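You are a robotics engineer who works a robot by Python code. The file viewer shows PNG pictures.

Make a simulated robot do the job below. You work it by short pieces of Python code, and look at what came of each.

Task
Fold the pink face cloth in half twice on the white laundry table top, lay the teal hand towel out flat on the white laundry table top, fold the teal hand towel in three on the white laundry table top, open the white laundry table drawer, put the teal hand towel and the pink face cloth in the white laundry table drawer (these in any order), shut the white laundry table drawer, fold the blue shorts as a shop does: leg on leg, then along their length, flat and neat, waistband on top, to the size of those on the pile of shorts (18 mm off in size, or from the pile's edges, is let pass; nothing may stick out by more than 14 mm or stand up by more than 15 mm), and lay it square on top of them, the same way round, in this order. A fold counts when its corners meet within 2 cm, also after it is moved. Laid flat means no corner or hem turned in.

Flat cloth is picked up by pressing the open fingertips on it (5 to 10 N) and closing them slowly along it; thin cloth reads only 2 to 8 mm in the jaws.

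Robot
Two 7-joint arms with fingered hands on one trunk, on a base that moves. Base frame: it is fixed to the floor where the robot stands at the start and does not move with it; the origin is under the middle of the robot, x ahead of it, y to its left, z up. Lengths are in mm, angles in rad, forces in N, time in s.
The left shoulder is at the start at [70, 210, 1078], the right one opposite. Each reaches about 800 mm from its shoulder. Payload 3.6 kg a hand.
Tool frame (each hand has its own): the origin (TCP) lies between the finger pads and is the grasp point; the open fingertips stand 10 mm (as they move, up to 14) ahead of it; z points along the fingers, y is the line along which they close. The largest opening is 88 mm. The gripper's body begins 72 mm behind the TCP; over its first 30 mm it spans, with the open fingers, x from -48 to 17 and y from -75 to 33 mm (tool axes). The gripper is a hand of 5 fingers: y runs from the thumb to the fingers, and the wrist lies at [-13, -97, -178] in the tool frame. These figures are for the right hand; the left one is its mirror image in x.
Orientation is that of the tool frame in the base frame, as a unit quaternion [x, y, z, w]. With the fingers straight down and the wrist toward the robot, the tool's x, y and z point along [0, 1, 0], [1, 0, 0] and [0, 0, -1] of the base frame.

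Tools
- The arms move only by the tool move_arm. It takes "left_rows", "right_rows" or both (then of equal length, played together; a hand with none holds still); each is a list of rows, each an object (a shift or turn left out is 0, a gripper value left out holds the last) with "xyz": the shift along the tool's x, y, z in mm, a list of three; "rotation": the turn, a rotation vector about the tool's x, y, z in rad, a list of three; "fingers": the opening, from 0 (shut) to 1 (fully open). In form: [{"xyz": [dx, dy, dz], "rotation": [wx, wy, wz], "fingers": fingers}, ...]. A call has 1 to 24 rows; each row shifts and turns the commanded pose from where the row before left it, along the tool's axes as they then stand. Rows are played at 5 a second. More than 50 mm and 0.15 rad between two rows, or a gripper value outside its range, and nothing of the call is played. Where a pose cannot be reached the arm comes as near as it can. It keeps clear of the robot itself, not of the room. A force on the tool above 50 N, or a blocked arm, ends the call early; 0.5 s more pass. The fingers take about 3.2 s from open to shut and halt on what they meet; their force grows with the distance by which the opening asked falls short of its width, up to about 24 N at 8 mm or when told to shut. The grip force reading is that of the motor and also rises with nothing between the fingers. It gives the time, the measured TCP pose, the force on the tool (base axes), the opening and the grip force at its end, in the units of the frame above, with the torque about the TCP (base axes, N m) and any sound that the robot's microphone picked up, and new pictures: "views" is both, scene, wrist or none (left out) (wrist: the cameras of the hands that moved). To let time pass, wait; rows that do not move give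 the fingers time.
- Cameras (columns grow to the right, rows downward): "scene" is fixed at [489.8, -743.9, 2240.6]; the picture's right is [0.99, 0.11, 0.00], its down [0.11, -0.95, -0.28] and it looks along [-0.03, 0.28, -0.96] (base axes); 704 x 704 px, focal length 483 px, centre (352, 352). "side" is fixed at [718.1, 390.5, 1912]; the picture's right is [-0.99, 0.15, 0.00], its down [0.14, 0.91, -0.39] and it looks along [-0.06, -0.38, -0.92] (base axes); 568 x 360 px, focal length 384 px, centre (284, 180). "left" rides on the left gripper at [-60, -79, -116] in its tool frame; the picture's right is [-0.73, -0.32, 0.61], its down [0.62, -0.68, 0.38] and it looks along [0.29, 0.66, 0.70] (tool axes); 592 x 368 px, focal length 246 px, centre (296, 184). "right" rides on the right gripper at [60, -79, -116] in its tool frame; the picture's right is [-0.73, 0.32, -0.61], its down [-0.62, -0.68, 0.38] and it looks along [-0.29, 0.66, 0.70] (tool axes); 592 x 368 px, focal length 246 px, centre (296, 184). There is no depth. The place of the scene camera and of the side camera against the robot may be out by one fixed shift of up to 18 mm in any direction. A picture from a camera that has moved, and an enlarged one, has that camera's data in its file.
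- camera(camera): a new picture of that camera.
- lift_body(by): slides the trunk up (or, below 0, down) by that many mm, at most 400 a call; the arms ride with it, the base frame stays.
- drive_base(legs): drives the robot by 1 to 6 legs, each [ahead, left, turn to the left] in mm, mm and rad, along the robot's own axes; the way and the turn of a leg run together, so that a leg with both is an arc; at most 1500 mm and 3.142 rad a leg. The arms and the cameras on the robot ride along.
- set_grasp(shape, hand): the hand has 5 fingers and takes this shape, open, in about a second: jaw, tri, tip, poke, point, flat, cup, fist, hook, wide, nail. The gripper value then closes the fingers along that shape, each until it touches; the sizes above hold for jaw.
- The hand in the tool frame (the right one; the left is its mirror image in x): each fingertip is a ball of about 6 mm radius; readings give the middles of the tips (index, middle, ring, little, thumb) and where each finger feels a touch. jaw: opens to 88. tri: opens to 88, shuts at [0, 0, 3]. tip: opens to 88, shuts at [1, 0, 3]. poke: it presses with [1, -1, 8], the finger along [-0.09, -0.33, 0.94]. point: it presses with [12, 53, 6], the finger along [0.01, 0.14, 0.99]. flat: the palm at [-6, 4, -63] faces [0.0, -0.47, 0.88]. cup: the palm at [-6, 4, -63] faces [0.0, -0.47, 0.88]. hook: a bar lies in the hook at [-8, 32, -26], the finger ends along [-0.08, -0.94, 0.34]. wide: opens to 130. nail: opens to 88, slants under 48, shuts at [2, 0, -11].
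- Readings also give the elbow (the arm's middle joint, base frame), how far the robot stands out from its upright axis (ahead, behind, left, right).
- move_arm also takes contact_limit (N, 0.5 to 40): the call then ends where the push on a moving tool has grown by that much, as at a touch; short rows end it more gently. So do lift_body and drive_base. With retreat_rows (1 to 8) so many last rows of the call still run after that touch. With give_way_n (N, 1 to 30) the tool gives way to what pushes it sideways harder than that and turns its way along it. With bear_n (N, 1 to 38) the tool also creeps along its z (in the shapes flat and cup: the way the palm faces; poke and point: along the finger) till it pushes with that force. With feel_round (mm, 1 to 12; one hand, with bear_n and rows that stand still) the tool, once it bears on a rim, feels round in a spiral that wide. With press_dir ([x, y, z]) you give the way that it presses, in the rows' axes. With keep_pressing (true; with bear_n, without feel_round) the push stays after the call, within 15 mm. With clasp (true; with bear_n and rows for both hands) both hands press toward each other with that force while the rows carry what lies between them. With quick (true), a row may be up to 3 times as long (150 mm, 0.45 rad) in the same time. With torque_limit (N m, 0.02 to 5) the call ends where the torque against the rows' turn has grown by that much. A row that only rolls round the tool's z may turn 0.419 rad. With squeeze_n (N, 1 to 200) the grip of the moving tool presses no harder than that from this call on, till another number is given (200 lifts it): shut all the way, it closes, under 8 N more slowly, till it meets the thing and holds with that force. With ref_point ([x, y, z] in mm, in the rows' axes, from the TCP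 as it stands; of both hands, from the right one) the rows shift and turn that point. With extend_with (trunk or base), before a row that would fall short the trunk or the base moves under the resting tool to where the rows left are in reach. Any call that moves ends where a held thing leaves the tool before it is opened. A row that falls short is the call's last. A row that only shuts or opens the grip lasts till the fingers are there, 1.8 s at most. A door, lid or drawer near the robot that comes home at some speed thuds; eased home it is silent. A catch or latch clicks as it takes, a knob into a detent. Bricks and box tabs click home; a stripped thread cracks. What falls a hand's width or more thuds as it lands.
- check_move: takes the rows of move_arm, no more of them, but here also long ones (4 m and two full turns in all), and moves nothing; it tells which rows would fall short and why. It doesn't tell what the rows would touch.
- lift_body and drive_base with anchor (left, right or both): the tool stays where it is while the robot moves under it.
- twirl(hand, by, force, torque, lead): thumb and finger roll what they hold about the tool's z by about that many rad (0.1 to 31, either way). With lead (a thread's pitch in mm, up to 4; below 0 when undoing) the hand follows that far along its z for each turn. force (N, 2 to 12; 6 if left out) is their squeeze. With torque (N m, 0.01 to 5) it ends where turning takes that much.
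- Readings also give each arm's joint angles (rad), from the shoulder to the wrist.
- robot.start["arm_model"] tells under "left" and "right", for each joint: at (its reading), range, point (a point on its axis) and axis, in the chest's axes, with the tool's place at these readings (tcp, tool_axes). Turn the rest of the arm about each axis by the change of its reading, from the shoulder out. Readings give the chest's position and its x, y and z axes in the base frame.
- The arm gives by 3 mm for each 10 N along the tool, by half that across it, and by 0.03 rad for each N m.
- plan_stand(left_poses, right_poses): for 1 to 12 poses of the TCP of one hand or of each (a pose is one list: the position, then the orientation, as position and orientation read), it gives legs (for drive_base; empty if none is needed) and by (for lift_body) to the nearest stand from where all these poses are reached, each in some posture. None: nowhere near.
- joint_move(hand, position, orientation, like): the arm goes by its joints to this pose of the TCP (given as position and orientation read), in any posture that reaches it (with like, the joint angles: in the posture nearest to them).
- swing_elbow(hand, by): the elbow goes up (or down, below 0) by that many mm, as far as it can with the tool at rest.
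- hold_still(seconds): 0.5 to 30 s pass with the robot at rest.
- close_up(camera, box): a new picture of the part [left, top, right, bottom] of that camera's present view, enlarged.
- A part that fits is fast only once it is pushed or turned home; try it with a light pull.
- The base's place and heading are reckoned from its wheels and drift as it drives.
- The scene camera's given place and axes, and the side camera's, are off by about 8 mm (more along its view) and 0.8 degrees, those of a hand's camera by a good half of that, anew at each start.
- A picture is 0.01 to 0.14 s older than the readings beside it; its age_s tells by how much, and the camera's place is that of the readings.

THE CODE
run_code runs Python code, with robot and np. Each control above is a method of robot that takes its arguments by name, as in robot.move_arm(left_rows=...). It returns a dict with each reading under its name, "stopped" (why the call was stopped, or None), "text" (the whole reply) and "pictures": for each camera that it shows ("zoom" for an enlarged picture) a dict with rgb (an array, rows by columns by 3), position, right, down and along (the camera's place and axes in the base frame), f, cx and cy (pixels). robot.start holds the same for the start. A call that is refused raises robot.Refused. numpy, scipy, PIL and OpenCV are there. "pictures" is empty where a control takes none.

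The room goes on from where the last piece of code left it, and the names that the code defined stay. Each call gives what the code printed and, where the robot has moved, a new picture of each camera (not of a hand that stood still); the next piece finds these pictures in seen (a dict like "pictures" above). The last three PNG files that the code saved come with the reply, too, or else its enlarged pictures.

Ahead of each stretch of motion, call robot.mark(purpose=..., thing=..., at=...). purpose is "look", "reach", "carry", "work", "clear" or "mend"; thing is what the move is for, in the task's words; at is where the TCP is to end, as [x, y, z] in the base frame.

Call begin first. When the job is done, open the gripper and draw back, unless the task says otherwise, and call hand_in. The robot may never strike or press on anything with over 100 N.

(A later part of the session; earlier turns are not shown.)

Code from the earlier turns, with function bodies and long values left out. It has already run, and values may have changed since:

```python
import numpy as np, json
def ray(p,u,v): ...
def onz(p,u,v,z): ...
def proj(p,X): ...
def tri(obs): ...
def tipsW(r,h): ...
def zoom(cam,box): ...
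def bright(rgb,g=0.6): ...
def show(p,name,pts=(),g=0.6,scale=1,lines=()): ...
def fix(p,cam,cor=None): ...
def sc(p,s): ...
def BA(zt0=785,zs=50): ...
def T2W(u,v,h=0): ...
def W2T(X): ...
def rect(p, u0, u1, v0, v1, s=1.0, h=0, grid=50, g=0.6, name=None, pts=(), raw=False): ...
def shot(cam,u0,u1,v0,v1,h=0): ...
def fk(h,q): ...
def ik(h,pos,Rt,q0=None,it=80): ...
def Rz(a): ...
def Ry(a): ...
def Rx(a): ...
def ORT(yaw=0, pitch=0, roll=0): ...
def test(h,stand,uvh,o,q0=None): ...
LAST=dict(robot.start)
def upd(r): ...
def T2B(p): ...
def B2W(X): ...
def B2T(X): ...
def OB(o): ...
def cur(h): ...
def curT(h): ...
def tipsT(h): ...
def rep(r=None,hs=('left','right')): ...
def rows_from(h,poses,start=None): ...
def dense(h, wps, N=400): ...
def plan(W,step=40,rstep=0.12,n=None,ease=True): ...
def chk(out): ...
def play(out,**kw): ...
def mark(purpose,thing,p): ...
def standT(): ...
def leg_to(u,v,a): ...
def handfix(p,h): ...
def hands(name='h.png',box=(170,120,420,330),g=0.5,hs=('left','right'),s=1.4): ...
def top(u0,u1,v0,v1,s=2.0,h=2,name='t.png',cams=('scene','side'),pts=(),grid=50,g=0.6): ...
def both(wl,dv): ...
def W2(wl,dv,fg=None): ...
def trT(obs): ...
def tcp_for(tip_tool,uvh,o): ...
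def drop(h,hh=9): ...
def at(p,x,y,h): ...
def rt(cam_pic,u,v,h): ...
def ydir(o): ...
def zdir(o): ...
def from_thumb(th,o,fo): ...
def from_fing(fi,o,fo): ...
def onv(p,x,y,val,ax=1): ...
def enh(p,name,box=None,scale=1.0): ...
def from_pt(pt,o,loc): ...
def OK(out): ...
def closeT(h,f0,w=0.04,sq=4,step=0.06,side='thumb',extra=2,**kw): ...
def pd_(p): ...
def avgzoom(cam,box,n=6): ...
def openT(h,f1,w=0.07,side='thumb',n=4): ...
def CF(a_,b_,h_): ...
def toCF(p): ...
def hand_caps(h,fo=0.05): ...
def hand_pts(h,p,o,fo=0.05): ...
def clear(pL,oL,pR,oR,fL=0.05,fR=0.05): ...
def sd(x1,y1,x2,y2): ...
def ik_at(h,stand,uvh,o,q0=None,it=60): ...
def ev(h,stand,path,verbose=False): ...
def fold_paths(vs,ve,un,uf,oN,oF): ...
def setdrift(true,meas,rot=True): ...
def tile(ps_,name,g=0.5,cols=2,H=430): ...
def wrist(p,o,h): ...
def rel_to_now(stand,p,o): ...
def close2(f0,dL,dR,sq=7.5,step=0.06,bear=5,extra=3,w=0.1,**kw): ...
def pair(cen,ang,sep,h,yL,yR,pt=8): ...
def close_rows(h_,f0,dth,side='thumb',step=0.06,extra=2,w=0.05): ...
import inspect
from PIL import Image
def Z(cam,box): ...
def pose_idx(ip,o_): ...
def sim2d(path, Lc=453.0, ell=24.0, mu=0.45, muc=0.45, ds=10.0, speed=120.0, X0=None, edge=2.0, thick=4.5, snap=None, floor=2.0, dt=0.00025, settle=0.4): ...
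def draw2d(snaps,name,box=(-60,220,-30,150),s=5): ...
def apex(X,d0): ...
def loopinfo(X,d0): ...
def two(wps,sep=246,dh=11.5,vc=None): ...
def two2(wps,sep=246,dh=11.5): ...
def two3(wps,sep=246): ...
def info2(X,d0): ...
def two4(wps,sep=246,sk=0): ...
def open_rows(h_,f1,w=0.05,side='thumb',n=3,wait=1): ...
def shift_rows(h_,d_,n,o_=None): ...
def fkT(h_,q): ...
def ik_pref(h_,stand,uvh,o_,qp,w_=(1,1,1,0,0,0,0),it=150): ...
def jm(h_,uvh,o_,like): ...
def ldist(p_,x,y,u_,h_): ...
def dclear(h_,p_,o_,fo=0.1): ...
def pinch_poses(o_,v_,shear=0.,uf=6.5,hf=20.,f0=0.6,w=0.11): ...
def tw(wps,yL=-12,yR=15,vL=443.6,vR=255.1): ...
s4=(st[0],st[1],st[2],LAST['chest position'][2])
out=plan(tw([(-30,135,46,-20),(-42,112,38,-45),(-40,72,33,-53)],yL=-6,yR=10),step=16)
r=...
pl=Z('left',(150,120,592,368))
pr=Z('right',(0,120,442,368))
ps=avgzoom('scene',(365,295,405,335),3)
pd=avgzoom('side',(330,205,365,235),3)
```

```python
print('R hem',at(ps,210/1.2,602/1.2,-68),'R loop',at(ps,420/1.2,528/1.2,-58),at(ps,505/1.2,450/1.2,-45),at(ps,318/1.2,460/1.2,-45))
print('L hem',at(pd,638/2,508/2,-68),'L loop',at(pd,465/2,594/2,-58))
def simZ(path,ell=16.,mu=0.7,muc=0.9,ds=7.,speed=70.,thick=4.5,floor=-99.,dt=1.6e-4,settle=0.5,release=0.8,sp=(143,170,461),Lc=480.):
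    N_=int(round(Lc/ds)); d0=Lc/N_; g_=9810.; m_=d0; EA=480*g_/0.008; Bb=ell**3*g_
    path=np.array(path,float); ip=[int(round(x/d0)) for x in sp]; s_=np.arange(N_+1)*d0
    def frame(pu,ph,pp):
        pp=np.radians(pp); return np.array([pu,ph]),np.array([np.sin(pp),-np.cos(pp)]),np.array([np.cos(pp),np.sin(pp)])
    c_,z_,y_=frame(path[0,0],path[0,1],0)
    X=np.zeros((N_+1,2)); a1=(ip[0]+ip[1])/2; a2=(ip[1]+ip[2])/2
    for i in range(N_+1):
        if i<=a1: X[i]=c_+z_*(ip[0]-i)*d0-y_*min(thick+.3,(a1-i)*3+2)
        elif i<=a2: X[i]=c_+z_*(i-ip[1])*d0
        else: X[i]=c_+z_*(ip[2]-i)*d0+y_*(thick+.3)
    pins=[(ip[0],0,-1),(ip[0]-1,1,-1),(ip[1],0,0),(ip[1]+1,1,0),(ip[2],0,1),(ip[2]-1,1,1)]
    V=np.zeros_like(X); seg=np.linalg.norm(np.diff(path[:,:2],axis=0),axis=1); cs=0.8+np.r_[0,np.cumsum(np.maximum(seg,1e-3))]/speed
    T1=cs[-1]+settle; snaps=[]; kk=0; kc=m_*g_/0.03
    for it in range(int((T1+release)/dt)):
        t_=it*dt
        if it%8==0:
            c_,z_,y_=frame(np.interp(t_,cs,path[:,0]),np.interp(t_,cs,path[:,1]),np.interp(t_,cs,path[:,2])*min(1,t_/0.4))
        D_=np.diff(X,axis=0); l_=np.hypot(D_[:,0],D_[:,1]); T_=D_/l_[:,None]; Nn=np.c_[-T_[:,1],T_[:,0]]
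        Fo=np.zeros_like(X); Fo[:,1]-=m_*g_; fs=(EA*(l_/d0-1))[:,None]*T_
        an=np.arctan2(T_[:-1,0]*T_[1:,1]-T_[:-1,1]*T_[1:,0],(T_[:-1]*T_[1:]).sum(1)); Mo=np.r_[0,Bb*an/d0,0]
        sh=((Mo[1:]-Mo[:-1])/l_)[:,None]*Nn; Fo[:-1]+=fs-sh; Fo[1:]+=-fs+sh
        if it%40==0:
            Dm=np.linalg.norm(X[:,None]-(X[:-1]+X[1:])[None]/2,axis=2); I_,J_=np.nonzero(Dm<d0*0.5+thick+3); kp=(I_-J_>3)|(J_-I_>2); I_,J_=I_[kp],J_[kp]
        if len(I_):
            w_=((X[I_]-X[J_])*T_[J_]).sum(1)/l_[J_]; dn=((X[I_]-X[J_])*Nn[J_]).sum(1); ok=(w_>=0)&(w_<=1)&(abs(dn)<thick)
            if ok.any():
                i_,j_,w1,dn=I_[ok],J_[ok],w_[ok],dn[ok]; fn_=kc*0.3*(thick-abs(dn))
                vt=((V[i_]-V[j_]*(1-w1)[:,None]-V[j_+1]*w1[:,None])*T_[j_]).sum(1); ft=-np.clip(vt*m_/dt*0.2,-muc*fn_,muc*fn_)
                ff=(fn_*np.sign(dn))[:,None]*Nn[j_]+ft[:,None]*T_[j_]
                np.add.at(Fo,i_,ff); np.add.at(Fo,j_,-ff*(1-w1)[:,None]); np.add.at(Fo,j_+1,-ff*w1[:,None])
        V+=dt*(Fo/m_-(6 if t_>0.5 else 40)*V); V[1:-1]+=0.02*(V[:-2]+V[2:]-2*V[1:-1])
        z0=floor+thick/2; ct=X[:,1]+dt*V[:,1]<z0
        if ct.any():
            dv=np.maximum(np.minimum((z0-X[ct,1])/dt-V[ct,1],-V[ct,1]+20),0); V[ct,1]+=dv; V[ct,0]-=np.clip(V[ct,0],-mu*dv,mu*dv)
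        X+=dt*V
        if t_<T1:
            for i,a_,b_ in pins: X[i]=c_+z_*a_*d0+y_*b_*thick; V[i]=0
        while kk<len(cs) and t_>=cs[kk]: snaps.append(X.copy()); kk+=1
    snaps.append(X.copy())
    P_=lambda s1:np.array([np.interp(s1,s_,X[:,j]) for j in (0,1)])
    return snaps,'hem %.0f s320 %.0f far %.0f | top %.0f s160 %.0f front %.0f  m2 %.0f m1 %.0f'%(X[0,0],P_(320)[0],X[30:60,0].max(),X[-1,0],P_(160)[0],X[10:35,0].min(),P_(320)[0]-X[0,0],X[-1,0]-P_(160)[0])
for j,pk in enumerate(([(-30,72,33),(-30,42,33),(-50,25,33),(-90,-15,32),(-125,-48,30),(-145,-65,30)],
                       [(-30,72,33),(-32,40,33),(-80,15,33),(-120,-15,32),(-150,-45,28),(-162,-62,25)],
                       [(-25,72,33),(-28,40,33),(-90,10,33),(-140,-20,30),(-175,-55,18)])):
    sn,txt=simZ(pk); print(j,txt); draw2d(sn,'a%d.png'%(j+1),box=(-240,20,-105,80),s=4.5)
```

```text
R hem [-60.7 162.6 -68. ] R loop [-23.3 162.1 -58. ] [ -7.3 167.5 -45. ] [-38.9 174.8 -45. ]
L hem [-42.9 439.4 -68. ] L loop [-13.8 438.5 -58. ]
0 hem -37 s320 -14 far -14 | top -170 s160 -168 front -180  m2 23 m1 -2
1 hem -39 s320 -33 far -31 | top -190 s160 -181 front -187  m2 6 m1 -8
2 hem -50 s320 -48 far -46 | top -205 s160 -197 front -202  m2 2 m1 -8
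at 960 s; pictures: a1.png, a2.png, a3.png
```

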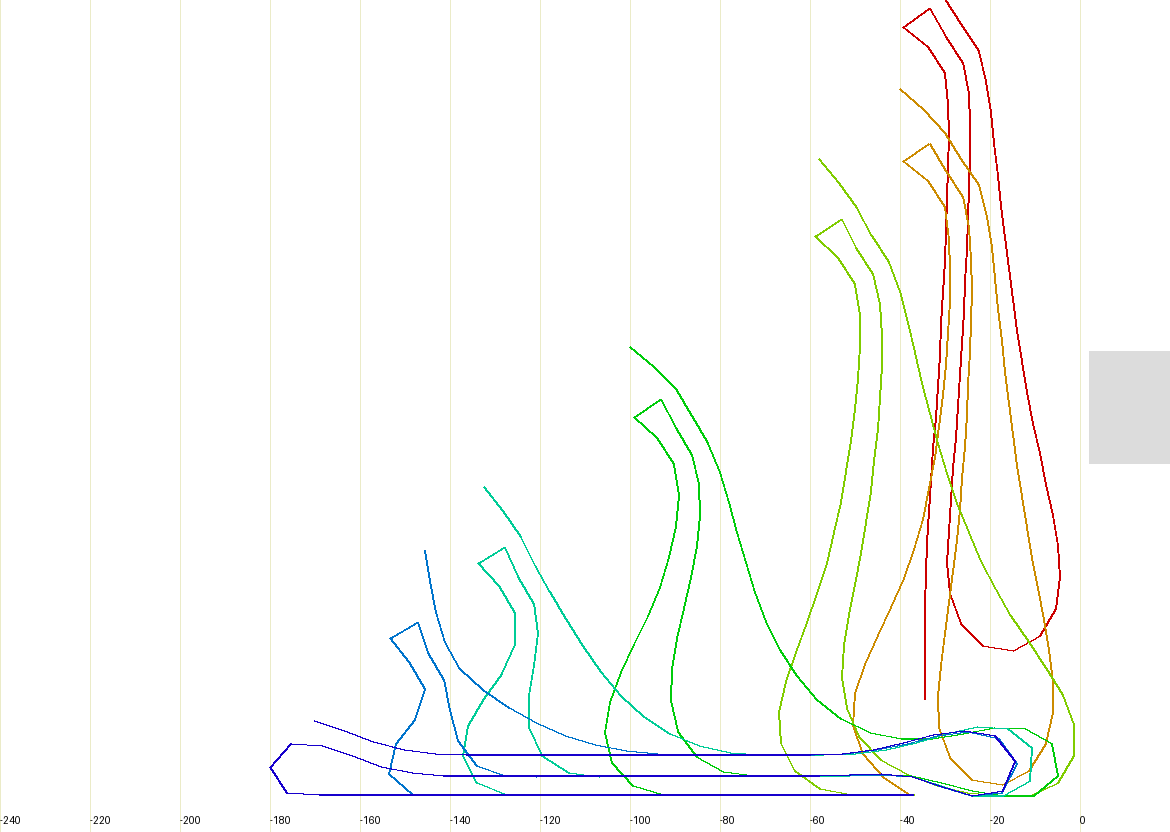

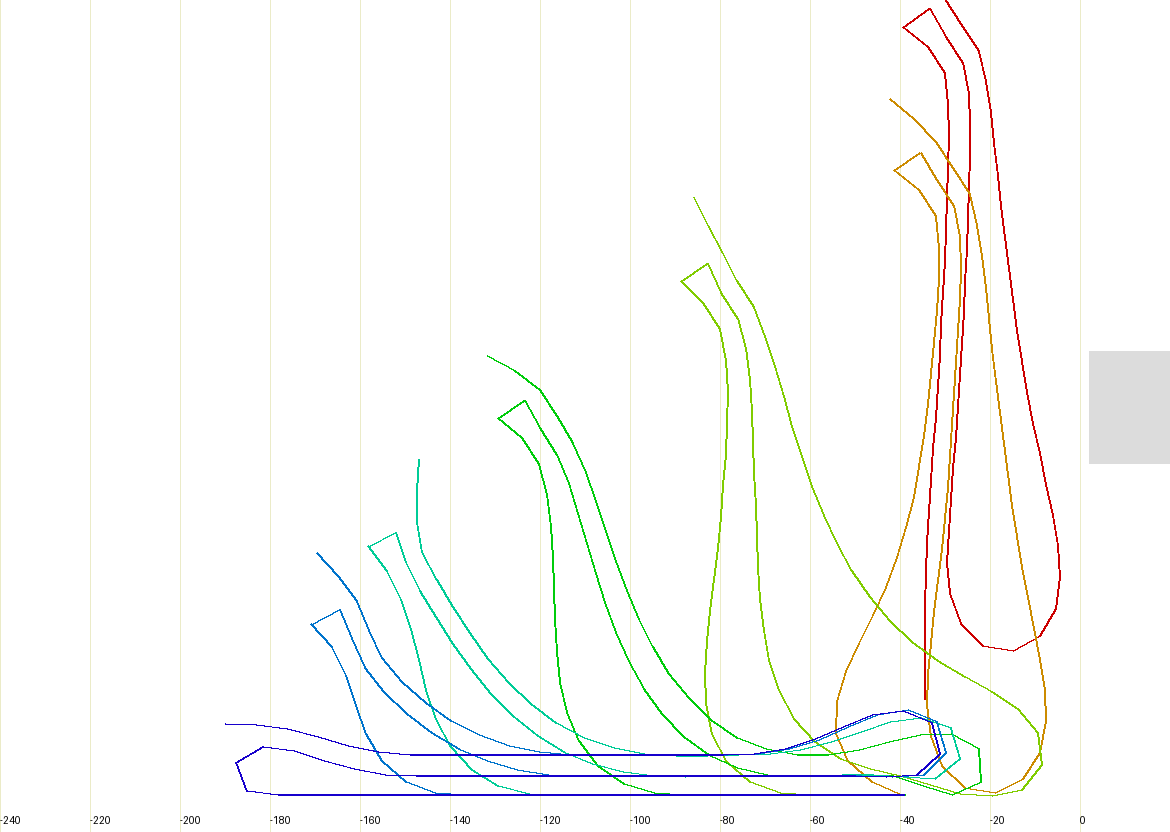

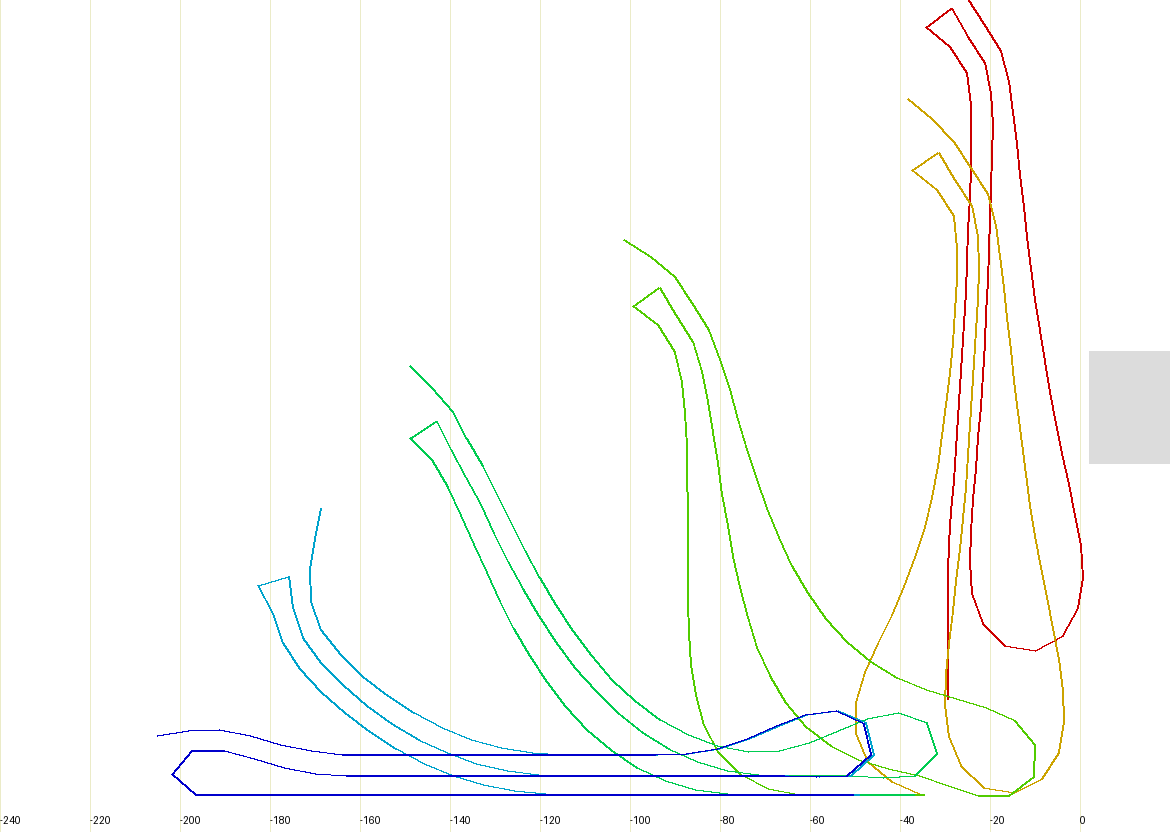

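```python
for p_ in ((-150,-45,28),(-166,-58,24),(-170,-55,22)):
    print(p_,dclear('right',(p_[0],202,p_[1]),(10,p_[2],0)),dclear('left',(p_[0],390,p_[1]),(-6,p_[2],0))['front'])
print(dclear('right',(-20,202,42),(10,35,0)))
out=plan(tw([(-22,54,35,-53),(-23,39,35,-53),(-75,13,34,-53),(-118,-15,32,-53),(-148,-42,29,-53)],yL=-6,yR=10),step=13)
if OK(out):
    mark('carry','teal hand towel',(-148,390,-42))
    r=play(out); rep(r)
    top(-260,40,110,500,s=2.2,h=-85,name='a1.png',grid=20)
    pl=Z('left',(150,120,592,368)); pr=Z('right',(0,120,442,368)); tile([pl,pr],'a3.png',H=500)
```

```text
(-150, -45, 28) {'front': 25, 'right': 20, 'left': 351, 'floor': 38, 'table': 121} 25
(-166, -58, 24) {'front': 10, 'right': 20, 'left': 351, 'floor': 26, 'table': 133} 10
(-170, -55, 22) {'front': 13, 'right': 20, 'left': 352, 'floor': 29, 'table': 135} 12
{'front': 124, 'right': 82, 'left': 368, 'floor': 124, 'table': 35}
19 rows: every row is in reach
left fingertips at the last pose, as now bent (base frame): [[387.0, -12.0, 740.0], [383.0, 2.0, 740.0], [374.0, 12.0, 741.0], [367.0, 24.0, 751.0], [370.0, -14.0, 733.0]]
right fingertips at the last pose, as now bent (base frame): [[455.0, -177.0, 740.0], [464.0, -188.0, 740.0], [466.0, -202.0, 740.0], [470.0, -215.0, 750.0], [444.0, -189.0, 732.0]]
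left T [-148.6  390.4  -41.7] o [-6.2 29.1  0.1] F [1.1, 0.1, 0.6] w 10.8 g 8.4 q [ 0.24  0.41 -0.89  1.54  2.45  0.7  -1.79]
right T [-147.2  201.9  -41.5] o [10.3 29.  -0.1] F [0.0, 0.5, -1.4] w 9.6 g 7.0 q [ 0.86  0.58 -1.81  1.54 -0.56 -0.93  2.  ]
t 964.7 chest z 1204.9
at 965 s; pictures: scene, right, left, side, a1.png, a3.png
```

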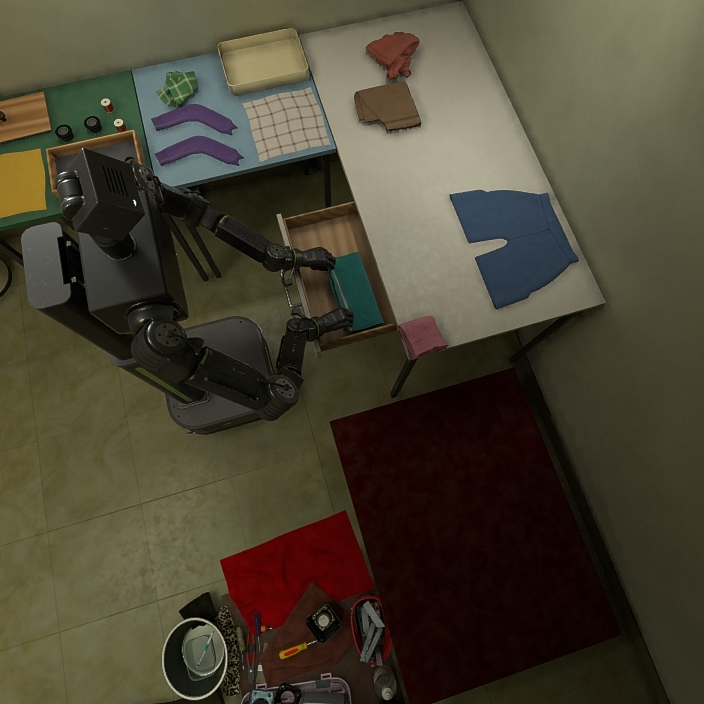

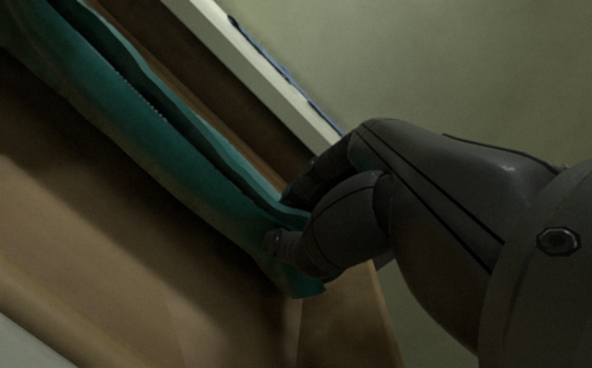

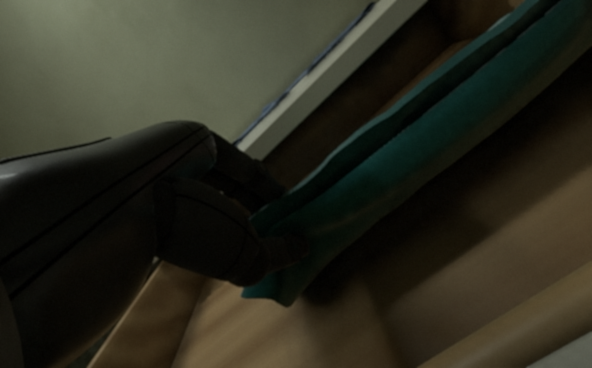

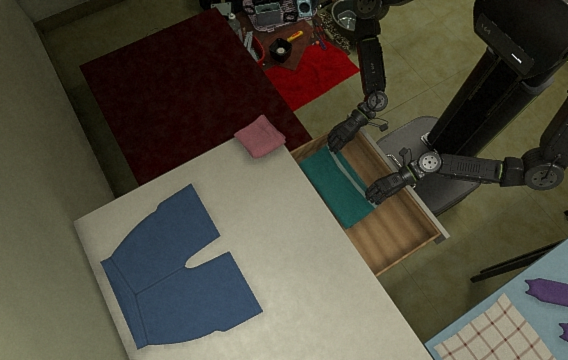

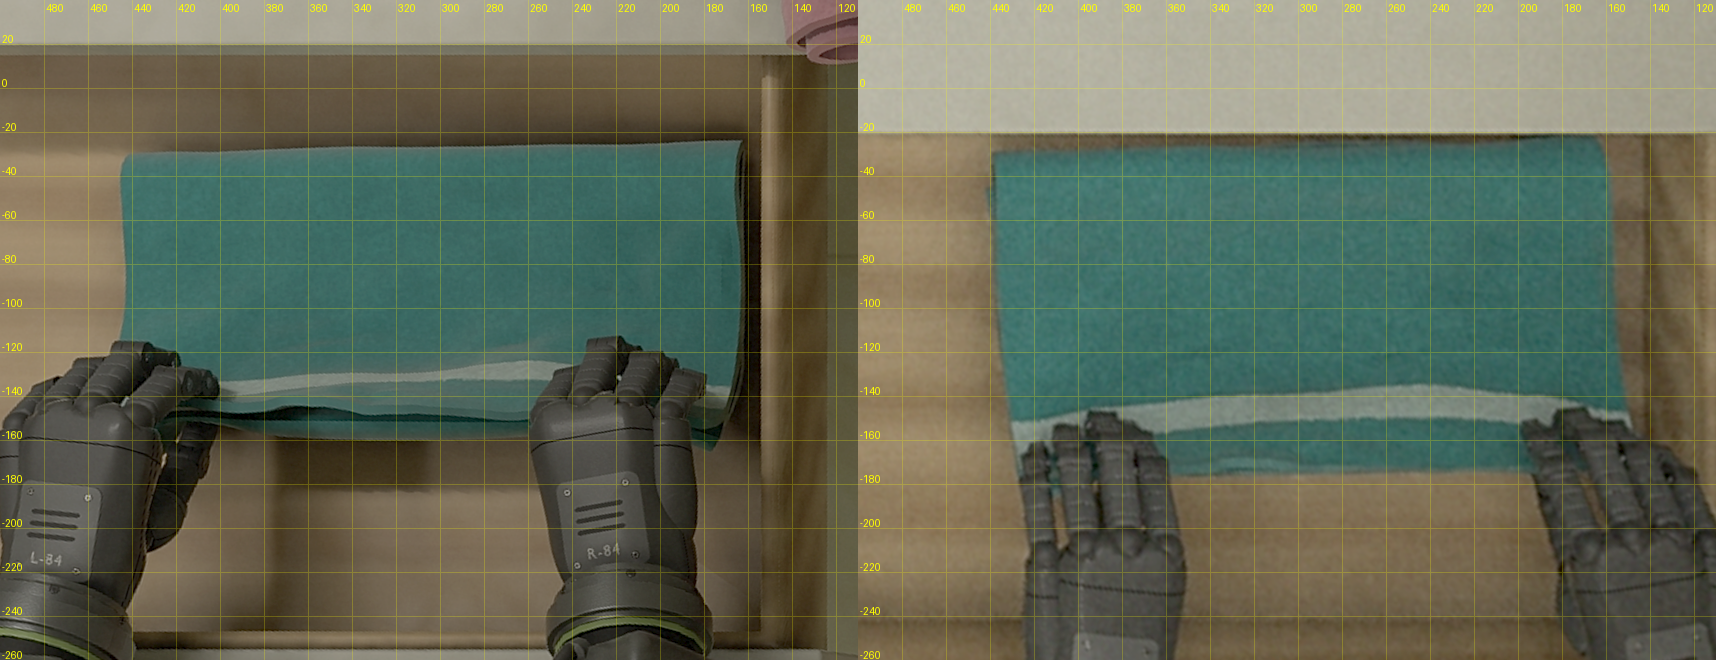

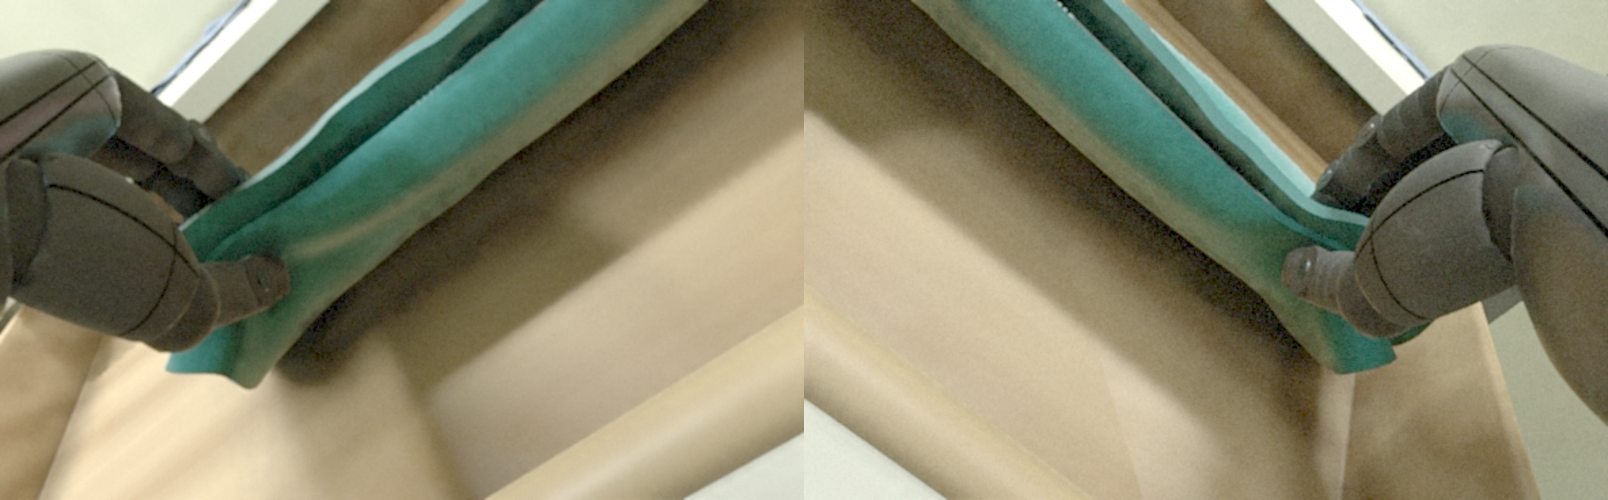

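```python
ps=avgzoom('scene',(352,310,392,340),4); pd=avgzoom('side',(332,205,372,235),6)
show(ps,'a1.png',scale=1.3,g=0.45); show(pd,'a2.png',scale=2,g=0.5)
```

```text
at 965 s; pictures: a1.png, a2.png
```

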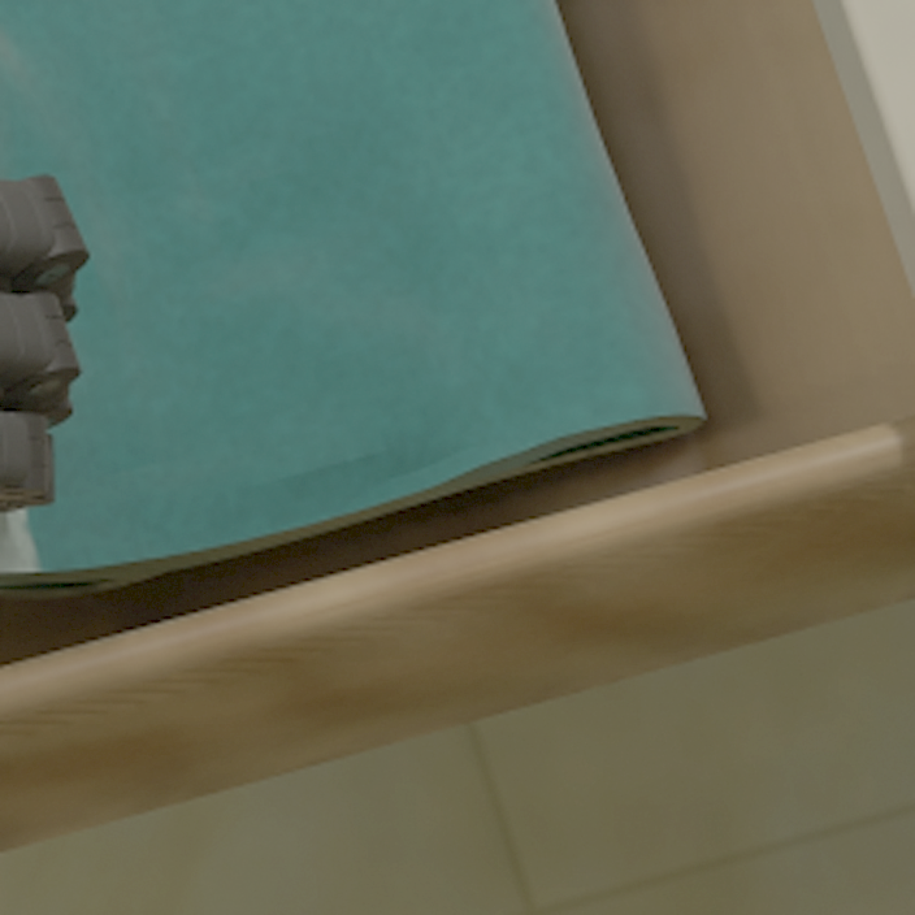

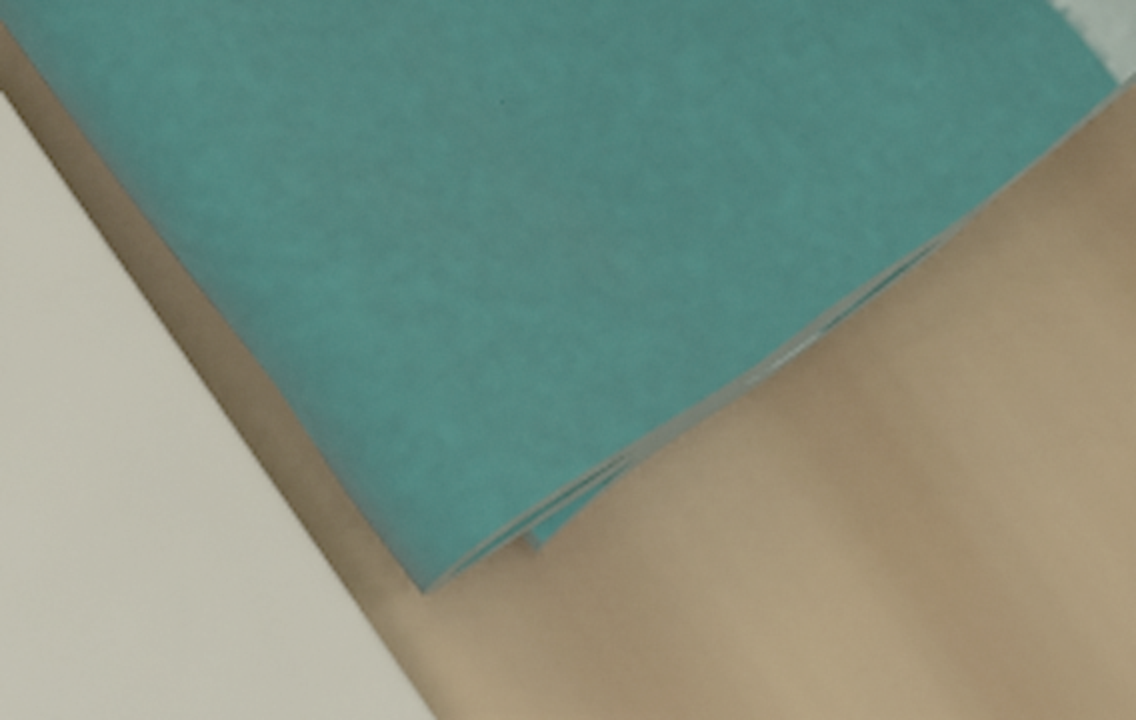

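```python
for p_ in ((-175,-45,22),(-180,-45,20),(-185,-42,18),(-190,-38,18)):
    print(p_,dclear('right',(p_[0],202,p_[1]),(10,p_[2],0))['front'],dclear('left',(p_[0],390,p_[1]),(-6,p_[2],0))['front'])
out=plan(tw([(-180,-45,21,-53)],yL=-6,yR=10),step=7)
if OK(out):
    r=play(out); rep(r)
    top(-260,40,110,500,s=2.2,h=-88,name='a1.png',grid=20)
    ps=avgzoom('scene',(345,310,390,345),4); pd=avgzoom('side',(335,200,380,235),6)
    show(ps,'a2.png',scale=1.3,g=0.45); show(pd,'a3.png',scale=2,g=0.5)
```

```text
(-175, -45, 22) 16 15
(-180, -45, 20) 14 14
(-185, -42, 18) 14 14
(-190, -38, 18) 13 13
7 rows: every row is in reach
left fingertips at the last pose, as now bent (base frame): [[358.0, -24.0, 735.0], [355.0, -10.0, 736.0], [345.0, 0.0, 737.0], [340.0, 12.0, 748.0], [339.0, -27.0, 730.0]]
right fingertips at the last pose, as now bent (base frame): [[426.0, -189.0, 736.0], [434.0, -200.0, 735.0], [437.0, -214.0, 736.0], [442.0, -226.0, 746.0], [414.0, -201.0, 729.0]]
left T [-179.5  390.5  -45. ] o [-6.1 21.3  0. ] F [1.3, 0.6, 0.0] w 10.8 g 7.4 q [ 0.24  0.47 -0.94  1.66  2.67  0.82 -1.92]
right T [-178.5  202.1  -45. ] o [ 9.8 21.2  0. ] F [0.0, -0.1, -1.1] w 9.6 g 7.3 q [ 0.88  0.62 -1.82  1.66 -0.37 -0.96  1.86]
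t 966.5 chest z 1204.8
at 966 s; pictures: scene, right, left, side, a1.png, a2.png, a3.png
```

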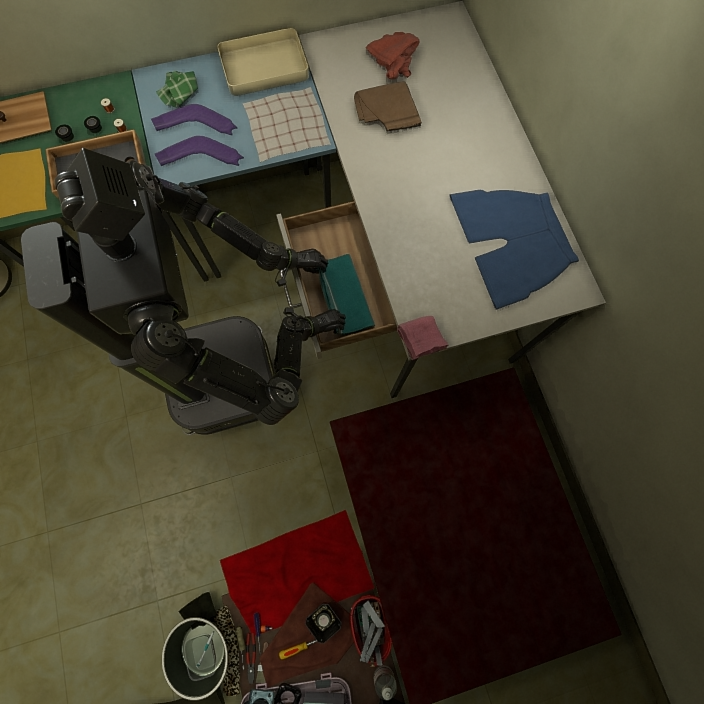

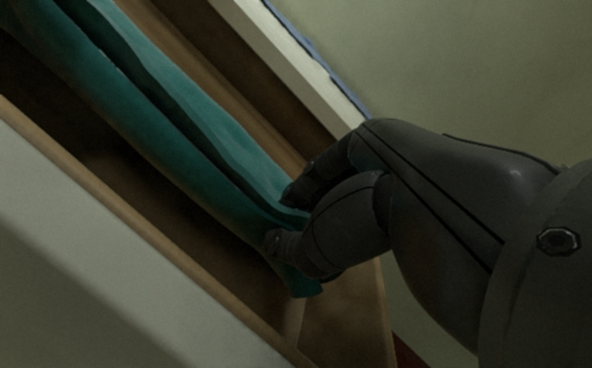

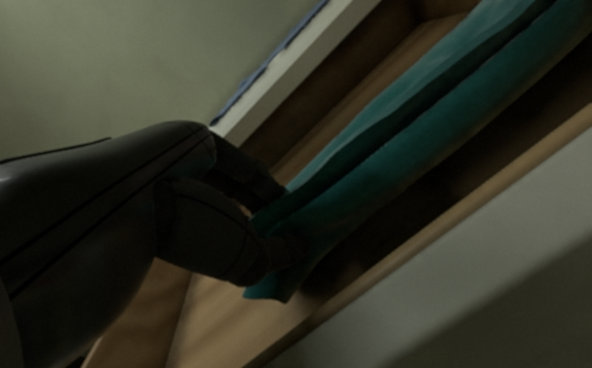

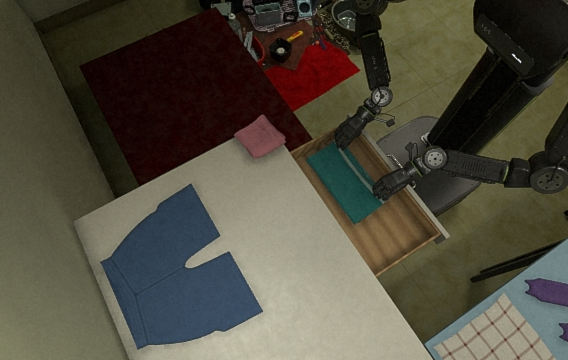

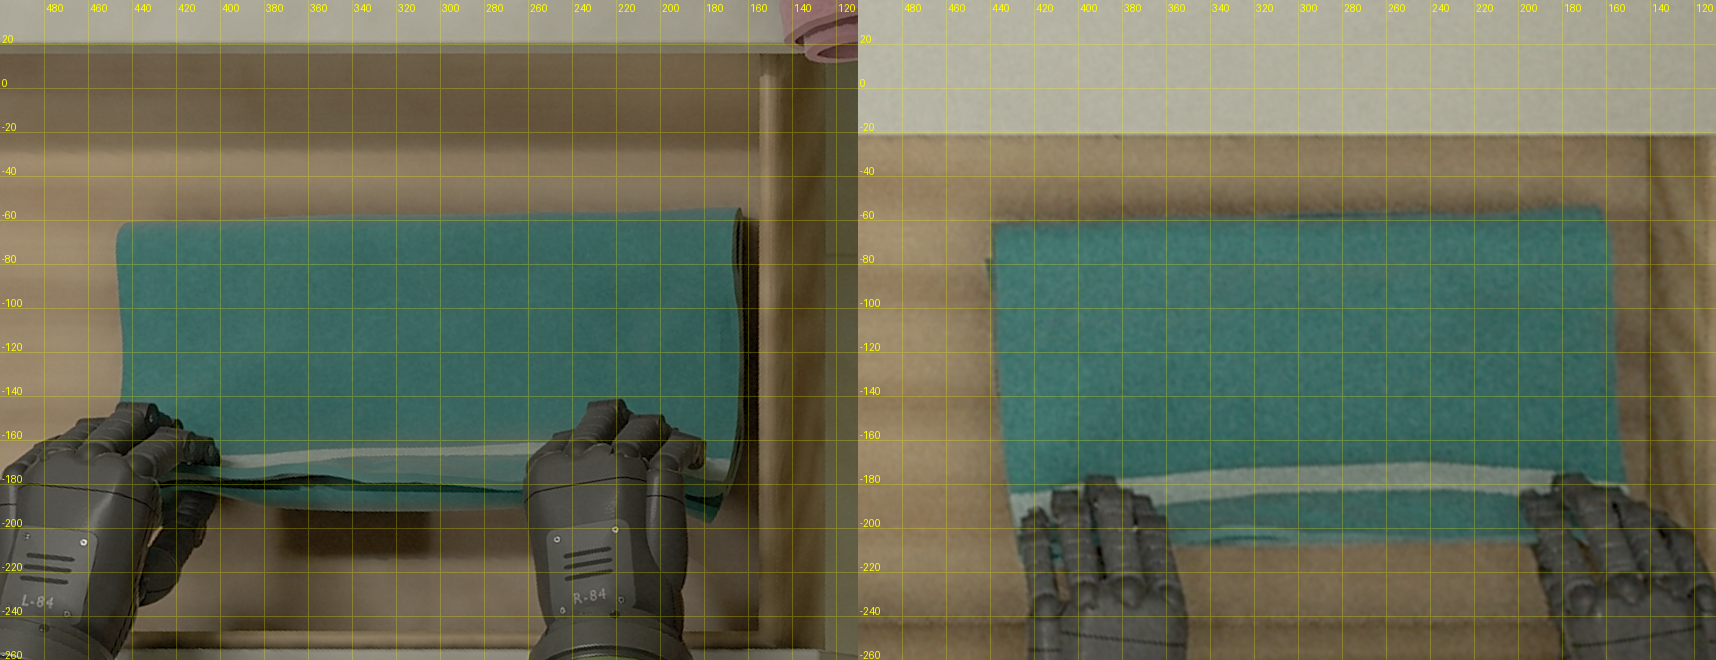

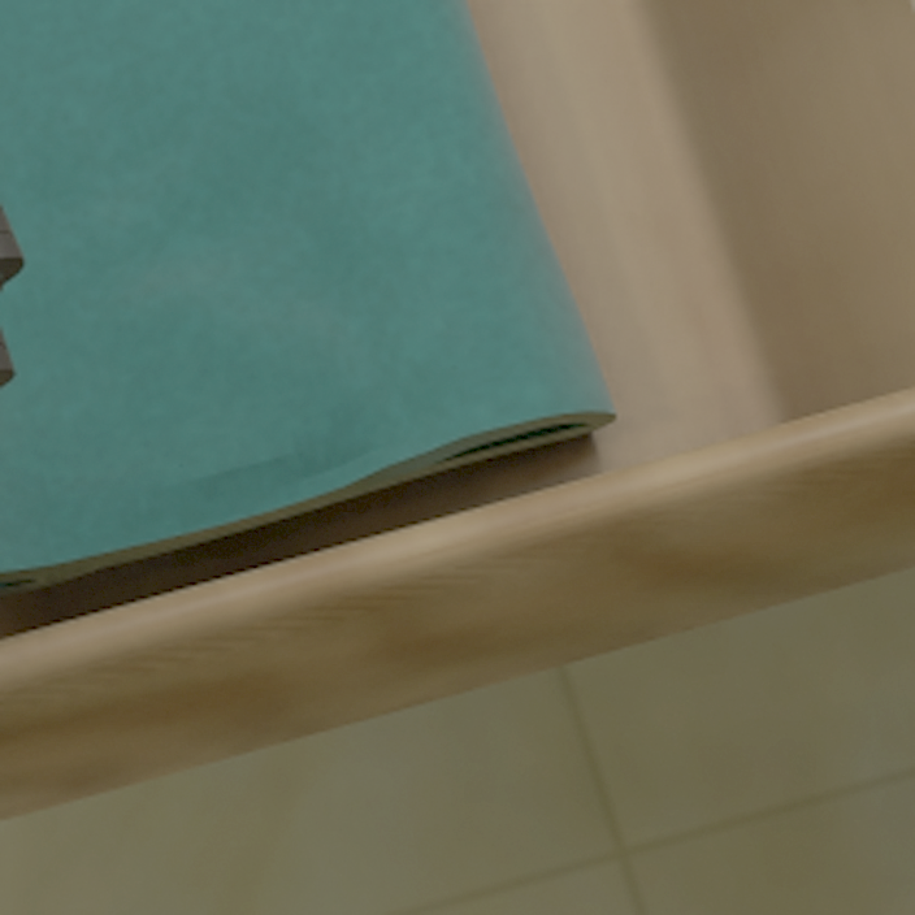

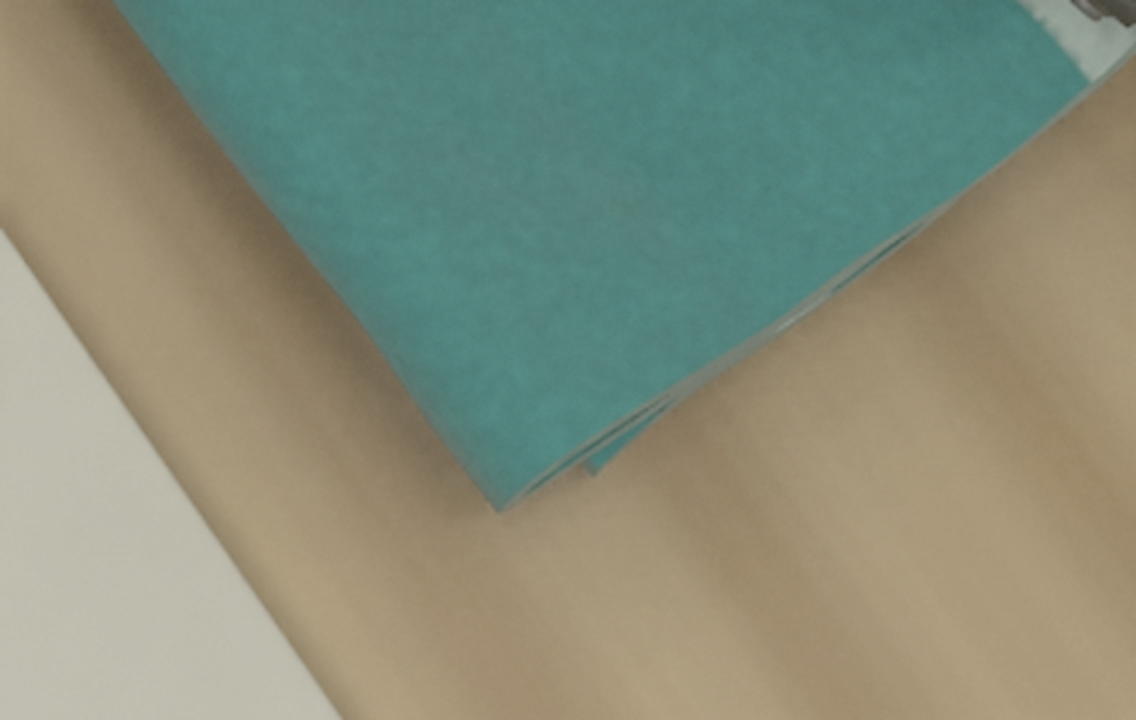

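```python
src=inspect.getsource(simZ)
exec(src.replace("sp=(143,170,461),Lc=480.)","sp=(143,170,461),Lc=480.,splay=0.)").replace("pins=[(ip[0],0,-1),(ip[0]-1,1,-1),","pins=[(ip[0],0,-1),(ip[0]-1,1,-1-splay),(ip[0]-2,2,-1-2.2*splay),"))
first=[(-40,72,33),(-22,54,35),(-23,39,35),(-75,13,34),(-118,-15,32),(-148,-42,29),(-180,-45,21)]
for spl in (0.0,0.8,1.3):
    sn,txt=simZ(first,mu=0.35,muc=0.9,ell=19,splay=spl,sp=(139,166,461)); print(spl,'hang hem',sn[0][0].round(),'bulb',sn[0][38:55,0].min().round(),sn[0][38:55,0].max().round(),sn[0][38:55,1].min().round(),txt)
draw2d(sn,'a1.png',box=(-240,20,-105,80),s=4.5)
```

```text
0.0 hang hem [-41. -67.] bulb -36.0 -7.0 -62.0 hem -71 s320 -63 far -61 | top -218 s160 -210 front -217  m2 8 m1 -8
0.8 hang hem [-47. -72.] bulb -42.0 -13.0 -63.0 hem -77 s320 -64 far -63 | top -219 s160 -213 front -222  m2 13 m1 -6
1.3 hang hem [-42. -67.] bulb -36.0 -8.0 -63.0 hem -77 s320 -60 far -59 | top -216 s160 -209 front -220  m2 17 m1 -7
at 966 s; pictures: a1.png
```

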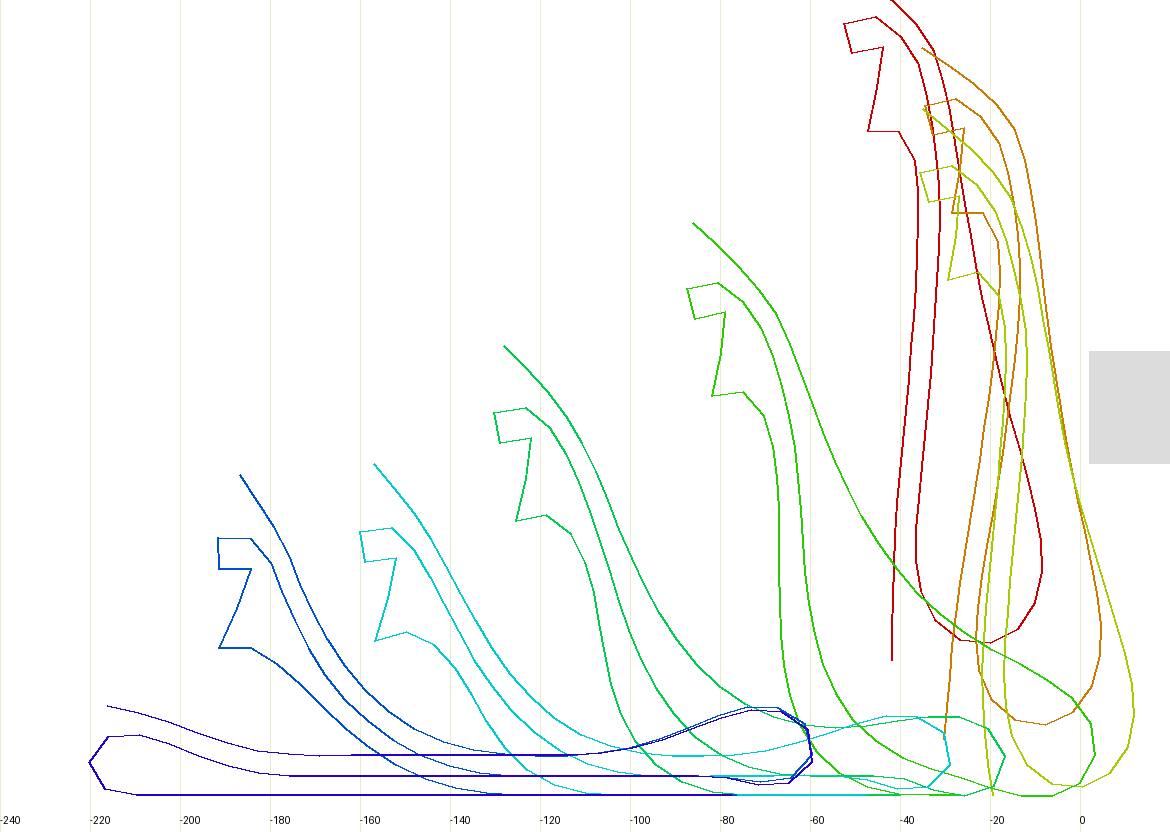

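```python
pd=avgzoom('side',(298,148,358,212),10)
a_=pd['rgb'].astype(float); a_=np.clip(a_/np.percentile(a_,90),0,1)**0.6*255
Image.fromarray(a_.astype(np.uint8)).resize((1420,900),Image.BICUBIC).save('a1.png')
pr=avgzoom('right',(200,200,400,368),6); pl=avgzoom('left',(192,200,392,368),6); tile([pl,pr],'a2.png',H=560,g=0.4)
```

```text
at 966 s; pictures: a1.png, a2.png
```

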